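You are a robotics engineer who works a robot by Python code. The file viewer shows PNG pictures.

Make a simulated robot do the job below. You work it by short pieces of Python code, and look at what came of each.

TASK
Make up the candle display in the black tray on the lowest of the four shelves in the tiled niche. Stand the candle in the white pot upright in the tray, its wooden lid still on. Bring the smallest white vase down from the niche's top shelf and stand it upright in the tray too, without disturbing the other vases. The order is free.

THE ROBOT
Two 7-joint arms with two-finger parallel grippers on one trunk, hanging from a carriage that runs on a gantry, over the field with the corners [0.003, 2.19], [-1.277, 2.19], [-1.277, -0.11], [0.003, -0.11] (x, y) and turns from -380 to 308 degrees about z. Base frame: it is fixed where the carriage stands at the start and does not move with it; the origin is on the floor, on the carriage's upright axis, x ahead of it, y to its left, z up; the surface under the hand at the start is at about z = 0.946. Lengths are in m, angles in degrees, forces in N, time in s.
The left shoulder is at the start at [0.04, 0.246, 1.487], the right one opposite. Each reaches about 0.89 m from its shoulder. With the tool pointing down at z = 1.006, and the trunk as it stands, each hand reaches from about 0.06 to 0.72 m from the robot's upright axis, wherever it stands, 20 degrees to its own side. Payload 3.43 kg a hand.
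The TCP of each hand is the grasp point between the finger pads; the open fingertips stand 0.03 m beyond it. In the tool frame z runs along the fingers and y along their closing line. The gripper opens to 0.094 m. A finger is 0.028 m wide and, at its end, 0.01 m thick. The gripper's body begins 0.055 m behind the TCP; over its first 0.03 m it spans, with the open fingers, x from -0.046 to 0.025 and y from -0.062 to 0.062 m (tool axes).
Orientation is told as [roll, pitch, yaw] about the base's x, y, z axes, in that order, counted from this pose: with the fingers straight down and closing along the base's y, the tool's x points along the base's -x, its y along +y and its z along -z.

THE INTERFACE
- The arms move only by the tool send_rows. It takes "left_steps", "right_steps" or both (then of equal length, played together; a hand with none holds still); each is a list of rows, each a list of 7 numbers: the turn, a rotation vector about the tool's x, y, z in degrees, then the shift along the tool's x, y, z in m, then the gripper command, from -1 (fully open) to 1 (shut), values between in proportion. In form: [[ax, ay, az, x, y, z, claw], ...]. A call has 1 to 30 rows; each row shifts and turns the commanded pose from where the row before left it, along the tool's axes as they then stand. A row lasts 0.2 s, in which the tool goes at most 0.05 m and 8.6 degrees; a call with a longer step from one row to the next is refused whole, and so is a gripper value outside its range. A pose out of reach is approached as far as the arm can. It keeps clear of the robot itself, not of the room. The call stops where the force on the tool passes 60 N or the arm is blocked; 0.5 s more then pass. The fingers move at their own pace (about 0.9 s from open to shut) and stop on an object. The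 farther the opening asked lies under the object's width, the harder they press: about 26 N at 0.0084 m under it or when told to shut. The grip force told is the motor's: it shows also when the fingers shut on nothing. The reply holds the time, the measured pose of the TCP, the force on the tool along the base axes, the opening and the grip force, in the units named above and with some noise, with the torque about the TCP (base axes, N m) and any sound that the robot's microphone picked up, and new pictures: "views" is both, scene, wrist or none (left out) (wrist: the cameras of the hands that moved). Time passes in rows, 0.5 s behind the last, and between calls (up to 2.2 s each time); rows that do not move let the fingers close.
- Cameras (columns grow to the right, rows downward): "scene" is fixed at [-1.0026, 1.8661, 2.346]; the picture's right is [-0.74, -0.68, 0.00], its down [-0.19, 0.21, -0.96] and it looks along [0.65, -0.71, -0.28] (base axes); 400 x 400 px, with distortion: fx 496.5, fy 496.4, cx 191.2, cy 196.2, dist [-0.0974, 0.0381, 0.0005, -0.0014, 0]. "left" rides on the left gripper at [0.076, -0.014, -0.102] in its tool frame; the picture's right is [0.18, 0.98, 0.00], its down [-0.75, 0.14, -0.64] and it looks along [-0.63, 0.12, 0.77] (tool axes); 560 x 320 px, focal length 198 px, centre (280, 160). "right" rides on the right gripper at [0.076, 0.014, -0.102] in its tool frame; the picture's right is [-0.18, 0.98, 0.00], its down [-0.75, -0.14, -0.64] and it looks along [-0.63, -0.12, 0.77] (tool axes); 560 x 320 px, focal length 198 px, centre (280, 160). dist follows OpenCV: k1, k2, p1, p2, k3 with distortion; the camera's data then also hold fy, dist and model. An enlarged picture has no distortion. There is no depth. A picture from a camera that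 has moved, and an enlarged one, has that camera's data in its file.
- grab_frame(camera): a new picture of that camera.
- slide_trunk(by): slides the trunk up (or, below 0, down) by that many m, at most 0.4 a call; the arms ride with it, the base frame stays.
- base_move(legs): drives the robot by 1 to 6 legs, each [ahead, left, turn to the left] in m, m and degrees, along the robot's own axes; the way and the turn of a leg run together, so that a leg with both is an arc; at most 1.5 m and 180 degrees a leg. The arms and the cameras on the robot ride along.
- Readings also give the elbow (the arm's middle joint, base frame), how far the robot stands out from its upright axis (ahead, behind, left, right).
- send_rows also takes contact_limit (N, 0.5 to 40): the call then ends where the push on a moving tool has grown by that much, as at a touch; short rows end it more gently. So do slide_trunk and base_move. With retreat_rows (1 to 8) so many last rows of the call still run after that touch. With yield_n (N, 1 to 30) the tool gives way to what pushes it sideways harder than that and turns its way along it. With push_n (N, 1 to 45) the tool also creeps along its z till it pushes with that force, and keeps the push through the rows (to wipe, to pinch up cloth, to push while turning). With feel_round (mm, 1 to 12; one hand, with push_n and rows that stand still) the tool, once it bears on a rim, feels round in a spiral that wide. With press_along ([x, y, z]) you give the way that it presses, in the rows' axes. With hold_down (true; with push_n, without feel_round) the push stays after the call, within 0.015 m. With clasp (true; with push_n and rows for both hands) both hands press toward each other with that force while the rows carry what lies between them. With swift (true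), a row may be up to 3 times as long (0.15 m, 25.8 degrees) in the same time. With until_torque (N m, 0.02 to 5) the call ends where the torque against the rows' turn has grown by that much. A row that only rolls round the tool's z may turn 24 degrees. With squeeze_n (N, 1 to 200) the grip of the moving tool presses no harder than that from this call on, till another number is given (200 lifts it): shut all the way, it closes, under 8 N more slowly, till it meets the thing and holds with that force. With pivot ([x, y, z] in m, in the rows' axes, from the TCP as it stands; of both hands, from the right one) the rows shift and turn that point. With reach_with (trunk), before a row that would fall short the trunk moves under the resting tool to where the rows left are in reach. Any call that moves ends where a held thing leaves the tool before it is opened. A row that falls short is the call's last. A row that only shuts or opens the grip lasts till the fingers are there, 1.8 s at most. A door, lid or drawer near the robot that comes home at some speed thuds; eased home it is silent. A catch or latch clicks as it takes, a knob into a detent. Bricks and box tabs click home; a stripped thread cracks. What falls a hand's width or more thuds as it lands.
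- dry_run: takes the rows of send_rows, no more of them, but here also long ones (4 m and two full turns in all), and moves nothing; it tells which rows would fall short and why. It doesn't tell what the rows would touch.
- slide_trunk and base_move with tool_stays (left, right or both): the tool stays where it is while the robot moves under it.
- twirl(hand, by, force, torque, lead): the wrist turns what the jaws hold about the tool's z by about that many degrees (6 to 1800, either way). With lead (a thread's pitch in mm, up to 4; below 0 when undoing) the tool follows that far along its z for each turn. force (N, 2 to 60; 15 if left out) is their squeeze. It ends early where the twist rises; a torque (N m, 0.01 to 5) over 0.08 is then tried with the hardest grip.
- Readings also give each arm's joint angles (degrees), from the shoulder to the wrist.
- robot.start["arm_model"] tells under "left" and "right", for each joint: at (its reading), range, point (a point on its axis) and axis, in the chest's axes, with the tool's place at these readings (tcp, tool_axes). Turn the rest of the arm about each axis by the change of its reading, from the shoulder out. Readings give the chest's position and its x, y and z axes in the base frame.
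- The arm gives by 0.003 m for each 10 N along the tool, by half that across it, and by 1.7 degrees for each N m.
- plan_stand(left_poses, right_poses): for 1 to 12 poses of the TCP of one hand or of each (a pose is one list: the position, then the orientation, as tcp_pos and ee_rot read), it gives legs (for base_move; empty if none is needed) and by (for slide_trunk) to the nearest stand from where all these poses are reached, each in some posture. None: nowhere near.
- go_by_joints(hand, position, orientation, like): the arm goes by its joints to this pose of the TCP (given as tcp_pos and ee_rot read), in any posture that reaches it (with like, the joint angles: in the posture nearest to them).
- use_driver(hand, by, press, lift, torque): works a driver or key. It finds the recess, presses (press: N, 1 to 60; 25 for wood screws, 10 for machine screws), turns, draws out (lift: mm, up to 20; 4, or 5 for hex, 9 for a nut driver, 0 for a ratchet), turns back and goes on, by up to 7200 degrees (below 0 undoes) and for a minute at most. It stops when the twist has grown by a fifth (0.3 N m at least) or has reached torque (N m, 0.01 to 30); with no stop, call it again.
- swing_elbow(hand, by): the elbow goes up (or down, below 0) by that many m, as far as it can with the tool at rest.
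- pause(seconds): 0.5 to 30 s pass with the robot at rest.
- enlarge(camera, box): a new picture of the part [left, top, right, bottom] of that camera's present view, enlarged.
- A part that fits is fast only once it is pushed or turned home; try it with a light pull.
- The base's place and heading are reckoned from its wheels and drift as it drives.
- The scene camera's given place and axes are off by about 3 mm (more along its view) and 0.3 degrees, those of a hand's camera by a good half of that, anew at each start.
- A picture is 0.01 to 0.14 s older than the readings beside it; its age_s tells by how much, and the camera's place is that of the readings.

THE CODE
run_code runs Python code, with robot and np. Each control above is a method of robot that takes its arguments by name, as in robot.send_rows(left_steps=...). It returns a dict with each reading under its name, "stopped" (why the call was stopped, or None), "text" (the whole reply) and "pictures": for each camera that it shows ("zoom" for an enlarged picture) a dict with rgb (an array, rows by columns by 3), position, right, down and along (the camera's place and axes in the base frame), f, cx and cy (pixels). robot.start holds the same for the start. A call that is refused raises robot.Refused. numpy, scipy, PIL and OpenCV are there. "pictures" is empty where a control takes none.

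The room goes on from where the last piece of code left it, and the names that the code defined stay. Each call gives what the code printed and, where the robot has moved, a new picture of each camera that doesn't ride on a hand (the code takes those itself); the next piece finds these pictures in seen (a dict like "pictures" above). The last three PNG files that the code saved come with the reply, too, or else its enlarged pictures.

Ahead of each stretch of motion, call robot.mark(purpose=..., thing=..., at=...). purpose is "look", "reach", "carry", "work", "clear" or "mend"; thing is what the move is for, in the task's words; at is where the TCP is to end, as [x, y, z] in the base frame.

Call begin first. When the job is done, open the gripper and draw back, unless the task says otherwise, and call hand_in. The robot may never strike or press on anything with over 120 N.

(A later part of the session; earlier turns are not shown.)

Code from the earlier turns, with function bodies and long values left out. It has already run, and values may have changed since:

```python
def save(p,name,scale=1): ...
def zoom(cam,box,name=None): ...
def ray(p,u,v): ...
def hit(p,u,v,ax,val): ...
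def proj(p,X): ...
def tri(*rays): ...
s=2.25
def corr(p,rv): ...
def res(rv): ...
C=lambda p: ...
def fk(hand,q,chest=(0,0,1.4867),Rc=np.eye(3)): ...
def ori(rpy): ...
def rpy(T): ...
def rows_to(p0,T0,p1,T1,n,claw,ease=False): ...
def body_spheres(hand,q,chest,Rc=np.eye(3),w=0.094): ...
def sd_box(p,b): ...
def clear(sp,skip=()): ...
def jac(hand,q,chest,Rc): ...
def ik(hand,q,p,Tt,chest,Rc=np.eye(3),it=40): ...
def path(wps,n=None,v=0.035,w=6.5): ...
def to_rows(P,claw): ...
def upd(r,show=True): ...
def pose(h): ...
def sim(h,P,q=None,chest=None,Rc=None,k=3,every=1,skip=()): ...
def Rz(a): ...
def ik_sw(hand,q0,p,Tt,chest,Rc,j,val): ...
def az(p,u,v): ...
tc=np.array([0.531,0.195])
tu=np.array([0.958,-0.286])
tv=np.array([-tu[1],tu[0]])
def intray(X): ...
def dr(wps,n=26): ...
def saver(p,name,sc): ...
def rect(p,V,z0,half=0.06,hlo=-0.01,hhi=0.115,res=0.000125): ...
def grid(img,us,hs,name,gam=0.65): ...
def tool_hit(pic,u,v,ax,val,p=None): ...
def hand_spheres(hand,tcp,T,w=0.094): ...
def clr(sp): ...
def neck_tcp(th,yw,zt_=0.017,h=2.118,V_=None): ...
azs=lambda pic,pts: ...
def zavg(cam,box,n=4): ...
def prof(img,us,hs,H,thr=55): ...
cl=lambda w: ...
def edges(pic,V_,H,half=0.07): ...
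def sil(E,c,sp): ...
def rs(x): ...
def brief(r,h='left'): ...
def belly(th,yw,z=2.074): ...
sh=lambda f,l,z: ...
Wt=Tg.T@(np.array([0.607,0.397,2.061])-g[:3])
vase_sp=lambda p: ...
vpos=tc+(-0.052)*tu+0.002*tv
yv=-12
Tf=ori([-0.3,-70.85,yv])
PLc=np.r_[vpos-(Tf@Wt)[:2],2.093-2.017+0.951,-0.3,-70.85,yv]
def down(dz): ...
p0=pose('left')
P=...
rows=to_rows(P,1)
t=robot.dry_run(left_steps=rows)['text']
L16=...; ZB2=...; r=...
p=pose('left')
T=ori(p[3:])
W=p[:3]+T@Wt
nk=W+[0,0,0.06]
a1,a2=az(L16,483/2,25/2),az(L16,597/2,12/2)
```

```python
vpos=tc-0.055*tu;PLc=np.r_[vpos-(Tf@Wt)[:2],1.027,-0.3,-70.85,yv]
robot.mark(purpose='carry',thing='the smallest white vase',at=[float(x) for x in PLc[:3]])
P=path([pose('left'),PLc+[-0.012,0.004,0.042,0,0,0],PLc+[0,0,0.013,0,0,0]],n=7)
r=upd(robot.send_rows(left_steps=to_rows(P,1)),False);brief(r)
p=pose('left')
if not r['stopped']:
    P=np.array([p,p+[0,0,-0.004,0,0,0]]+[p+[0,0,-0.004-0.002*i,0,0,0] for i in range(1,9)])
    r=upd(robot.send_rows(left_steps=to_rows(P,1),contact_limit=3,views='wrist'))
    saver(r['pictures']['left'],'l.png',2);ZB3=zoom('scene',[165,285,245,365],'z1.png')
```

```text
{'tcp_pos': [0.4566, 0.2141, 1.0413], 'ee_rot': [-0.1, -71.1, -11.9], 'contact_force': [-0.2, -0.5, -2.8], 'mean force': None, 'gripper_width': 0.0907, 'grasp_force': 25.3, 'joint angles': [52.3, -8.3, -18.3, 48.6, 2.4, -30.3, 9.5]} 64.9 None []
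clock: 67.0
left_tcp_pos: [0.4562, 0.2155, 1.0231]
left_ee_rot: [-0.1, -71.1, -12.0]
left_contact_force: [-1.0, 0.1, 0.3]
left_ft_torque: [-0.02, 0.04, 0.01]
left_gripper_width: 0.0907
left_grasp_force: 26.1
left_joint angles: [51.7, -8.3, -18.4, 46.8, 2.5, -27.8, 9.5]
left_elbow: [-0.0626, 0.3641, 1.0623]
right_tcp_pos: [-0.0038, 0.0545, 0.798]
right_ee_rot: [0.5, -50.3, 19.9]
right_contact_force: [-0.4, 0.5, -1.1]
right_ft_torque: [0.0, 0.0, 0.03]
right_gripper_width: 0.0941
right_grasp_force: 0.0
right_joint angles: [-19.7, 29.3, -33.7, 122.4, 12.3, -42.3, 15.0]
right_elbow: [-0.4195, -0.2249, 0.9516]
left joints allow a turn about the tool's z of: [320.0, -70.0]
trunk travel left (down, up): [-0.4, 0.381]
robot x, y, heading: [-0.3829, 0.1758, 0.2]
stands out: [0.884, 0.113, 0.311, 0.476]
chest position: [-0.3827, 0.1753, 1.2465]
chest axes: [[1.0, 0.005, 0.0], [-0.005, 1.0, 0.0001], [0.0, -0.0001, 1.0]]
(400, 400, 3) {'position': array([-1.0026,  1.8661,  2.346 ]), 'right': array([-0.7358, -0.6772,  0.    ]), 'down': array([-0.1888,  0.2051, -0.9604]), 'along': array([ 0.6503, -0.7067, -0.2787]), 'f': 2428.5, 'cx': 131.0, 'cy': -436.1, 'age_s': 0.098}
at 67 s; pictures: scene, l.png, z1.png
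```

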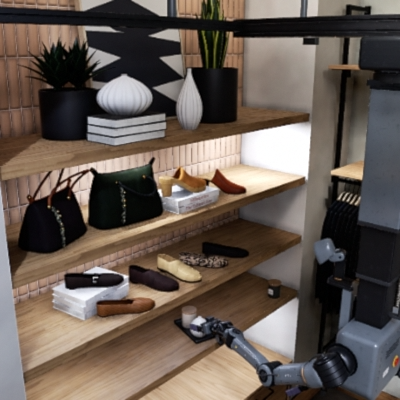

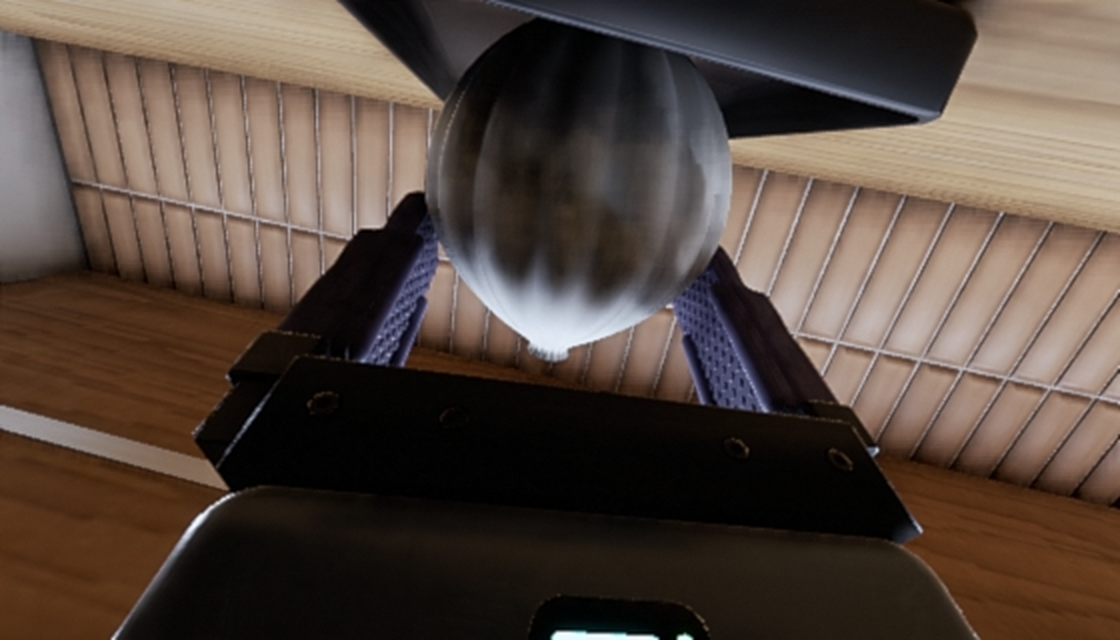

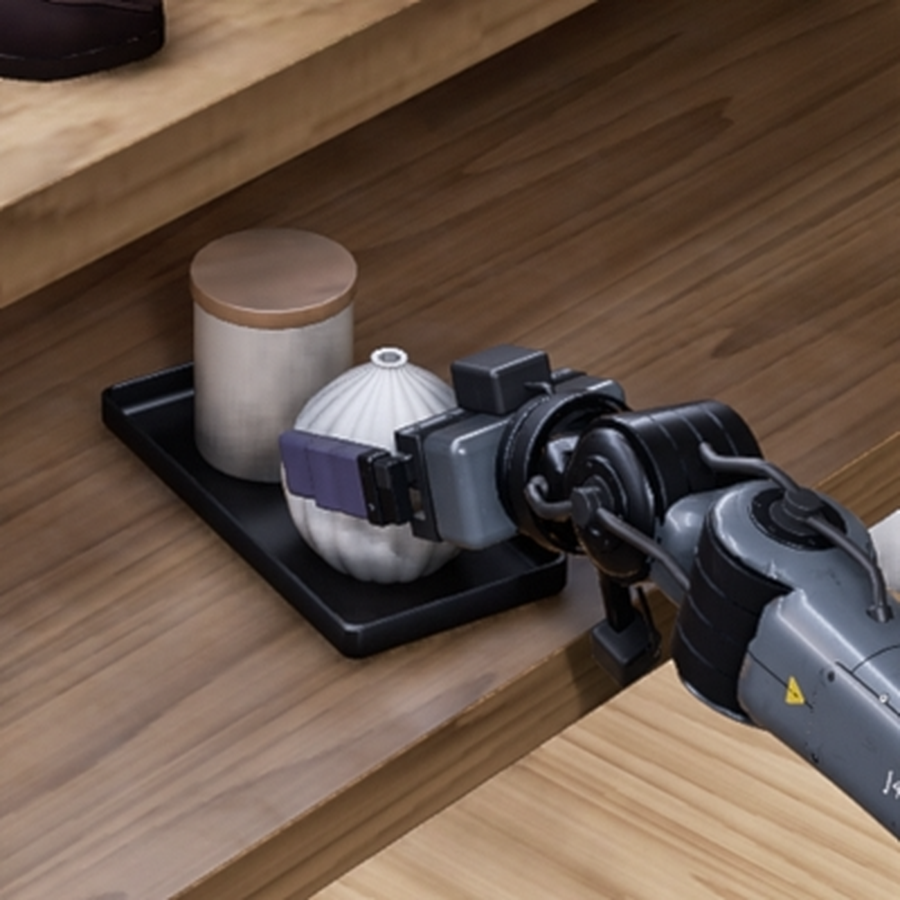

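```python
p=pose('left');T=ori(p[3:]);fw=np.r_[T[:2,2]/np.linalg.norm(T[:2,2]),0];lf=np.array([-fw[1],fw[0],0])
P=np.array([p]+[sh(-a,0,b) for a,b in[(0.002,0.003),(0.006,0.008),(0.014,0.016),(0.028,0.027),(0.05,0.04),(0.08,0.052),(0.115,0.062),(0.145,0.068),(0.162,0.07)]])
robot.mark(purpose='clear',thing='the smallest white vase',at=[float(x) for x in P[-1,:3]])
r=upd(robot.send_rows(left_steps=[[0,0,0,0,0,0,-1]]),False);brief(r)
if r['left_gripper_width']>0.0933:
    r=upd(robot.send_rows(left_steps=to_rows(P,-1),views='wrist'))
    ZB4=zoom('scene',[165,295,225,355],'z1.png')
    Z1c=zoom('scene',[0,0,320,320],'z2.png')
    ZA2=zoom('scene',[240,260,310,330],'z3.png')
```

```text
{'tcp_pos': [0.4586, 0.216, 1.0224], 'ee_rot': [-0.3, -71.3, -12.4], 'contact_force': [0.0, -0.3, -0.6], 'mean force': [-0.09, 0.08, 0.82], 'gripper_width': 0.0938, 'grasp_force': 0.0, 'joint angles': [51.7, -8.2, -18.2, 46.5, 1.7, -27.5, 9.6]} 67.9 None []
clock: 70.2
left_tcp_pos: [0.3007, 0.2504, 1.0929]
left_ee_rot: [-0.2, -71.3, -12.5]
left_contact_force: [0.5, 0.0, -0.2]
left_ft_torque: [-0.01, 0.01, 0.0]
left_gripper_width: 0.0938
left_grasp_force: 0.1
left_joint angles: [28.3, -0.3, -20.5, 100.3, 4.0, -56.5, 7.4]
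left_elbow: [-0.1611, 0.409, 0.9639]
right_tcp_pos: [-0.0036, 0.0543, 0.7981]
right_ee_rot: [0.5, -50.3, 19.9]
right_contact_force: [-0.5, -0.1, -0.1]
right_ft_torque: [0.01, -0.04, 0.0]
right_gripper_width: 0.0941
right_grasp_force: 0.1
right_joint angles: [-19.7, 29.3, -33.7, 122.4, 12.3, -42.3, 15.0]
right_elbow: [-0.4195, -0.2249, 0.9516]
left joints allow a turn about the tool's z of: [330.0, -30.0]
trunk travel left (down, up): [-0.4, 0.381]
robot x, y, heading: [-0.3829, 0.1758, 0.2]
stands out: [0.729, 0.112, 0.308, 0.476]
chest position: [-0.3826, 0.1752, 1.2464]
chest axes: [[1.0, 0.005, 0.0001], [-0.005, 1.0, 0.0], [-0.0001, 0.0, 1.0]]
(400, 400, 3) {'position': array([-1.0026,  1.8661,  2.346 ]), 'right': array([-0.7358, -0.6772,  0.    ]), 'down': array([-0.1888,  0.2051, -0.9604]), 'along': array([ 0.6503, -0.7067, -0.2787]), 'f': 3243.7, 'cx': 174.5, 'cy': -648.1, 'age_s': 0.109}
(400, 400, 3) {'position': array([-1.0026,  1.8661,  2.346 ]), 'right': array([-0.7358, -0.6772,  0.    ]), 'down': array([-0.1888,  0.2051, -0.9604]), 'along': array([ 0.6503, -0.7067, -0.2787]), 'f': 605.5, 'cx': 239.2, 'cy': 246.0, 'age_s': 0.109}
(400, 400, 3) {'position': array([-1.0026,  1.8661,  2.346 ]), 'right': array([-0.7358, -0.6772,  0.    ]), 'down': array([-0.1888,  0.2051, -0.9604]), 'along': array([ 0.6503, -0.7067, -0.2787]), 'f': 2775.8, 'cx': -273.7, 'cy': -358.1, 'age_s': 0.109}
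at 70 s; pictures: scene, z1.png, z2.png, z3.png
```

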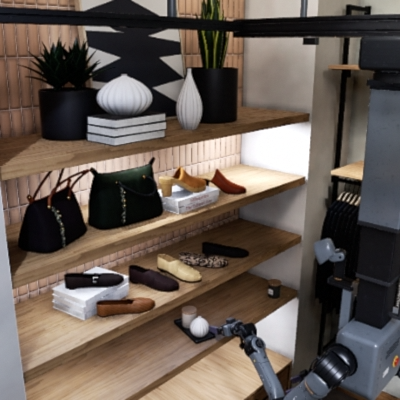

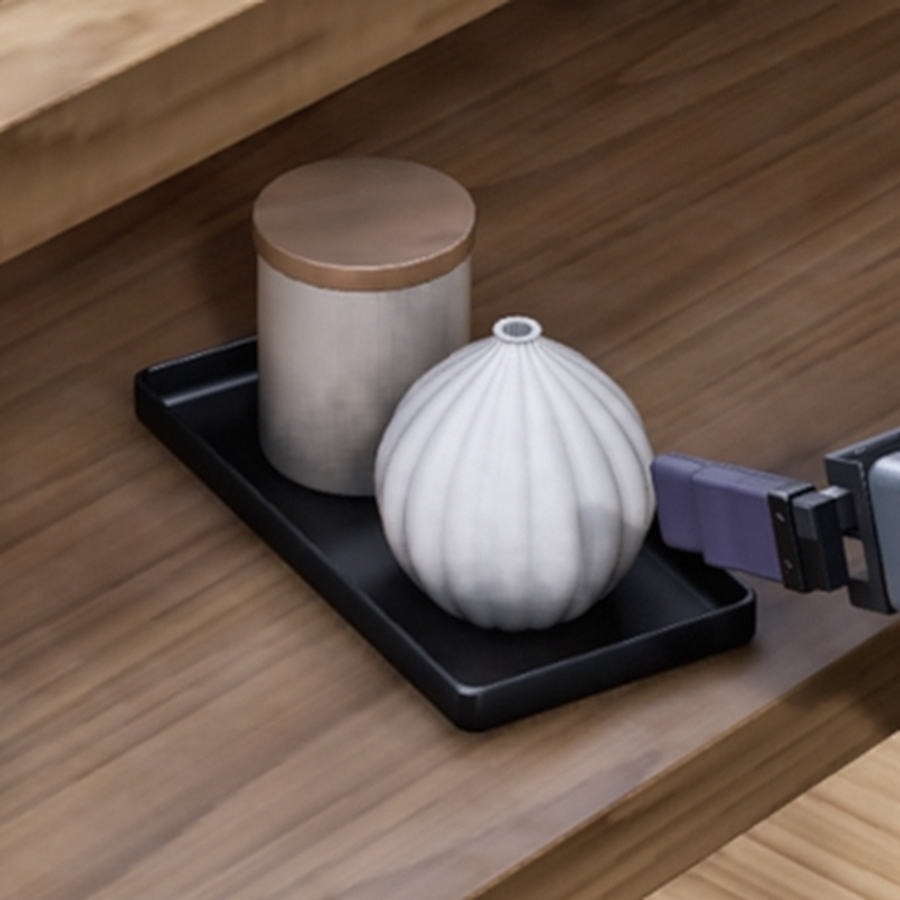

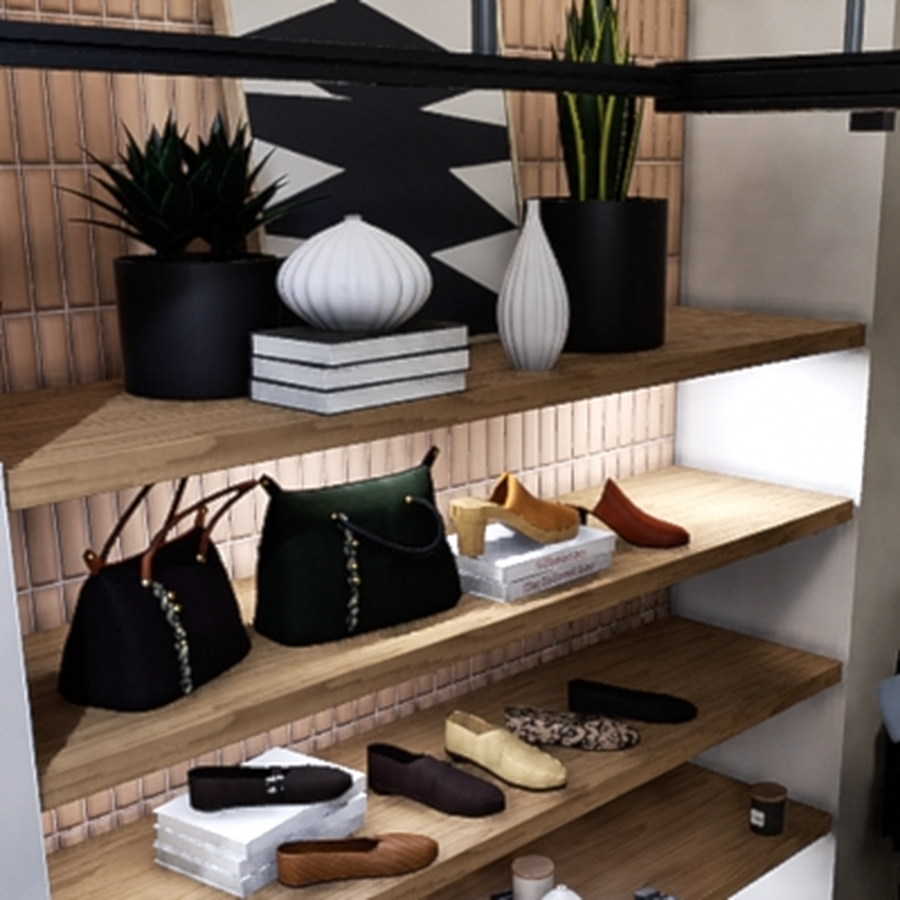

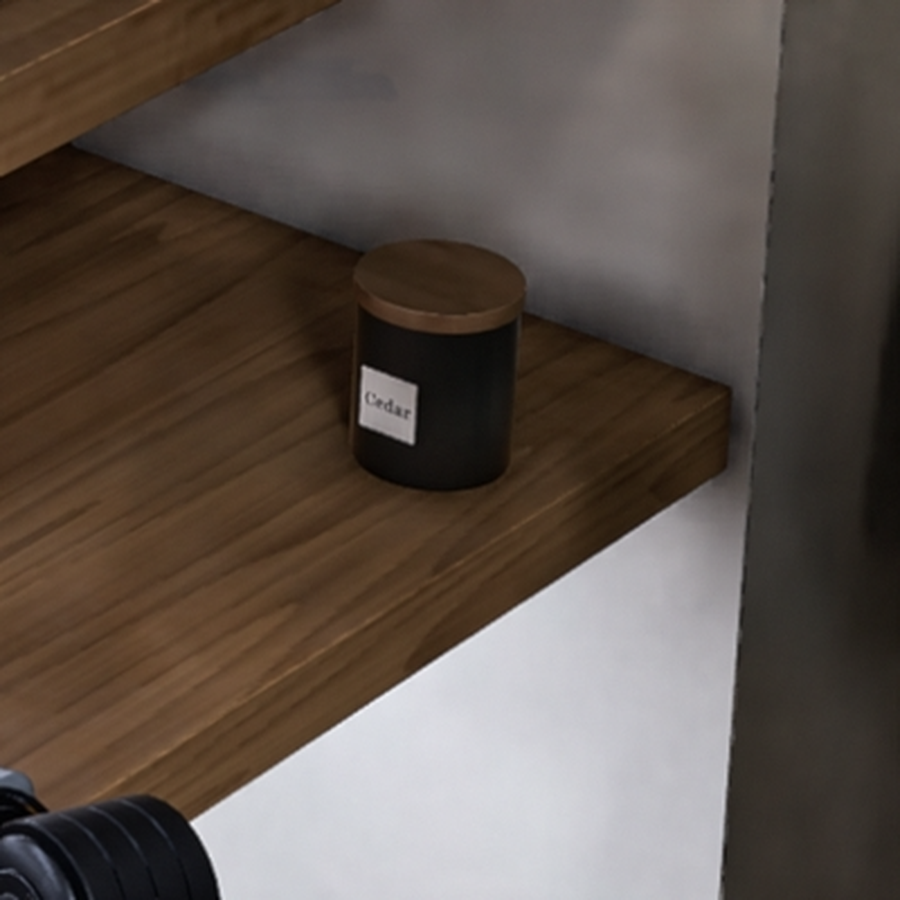

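Request:
hand_in()

```text
Handed in.
```

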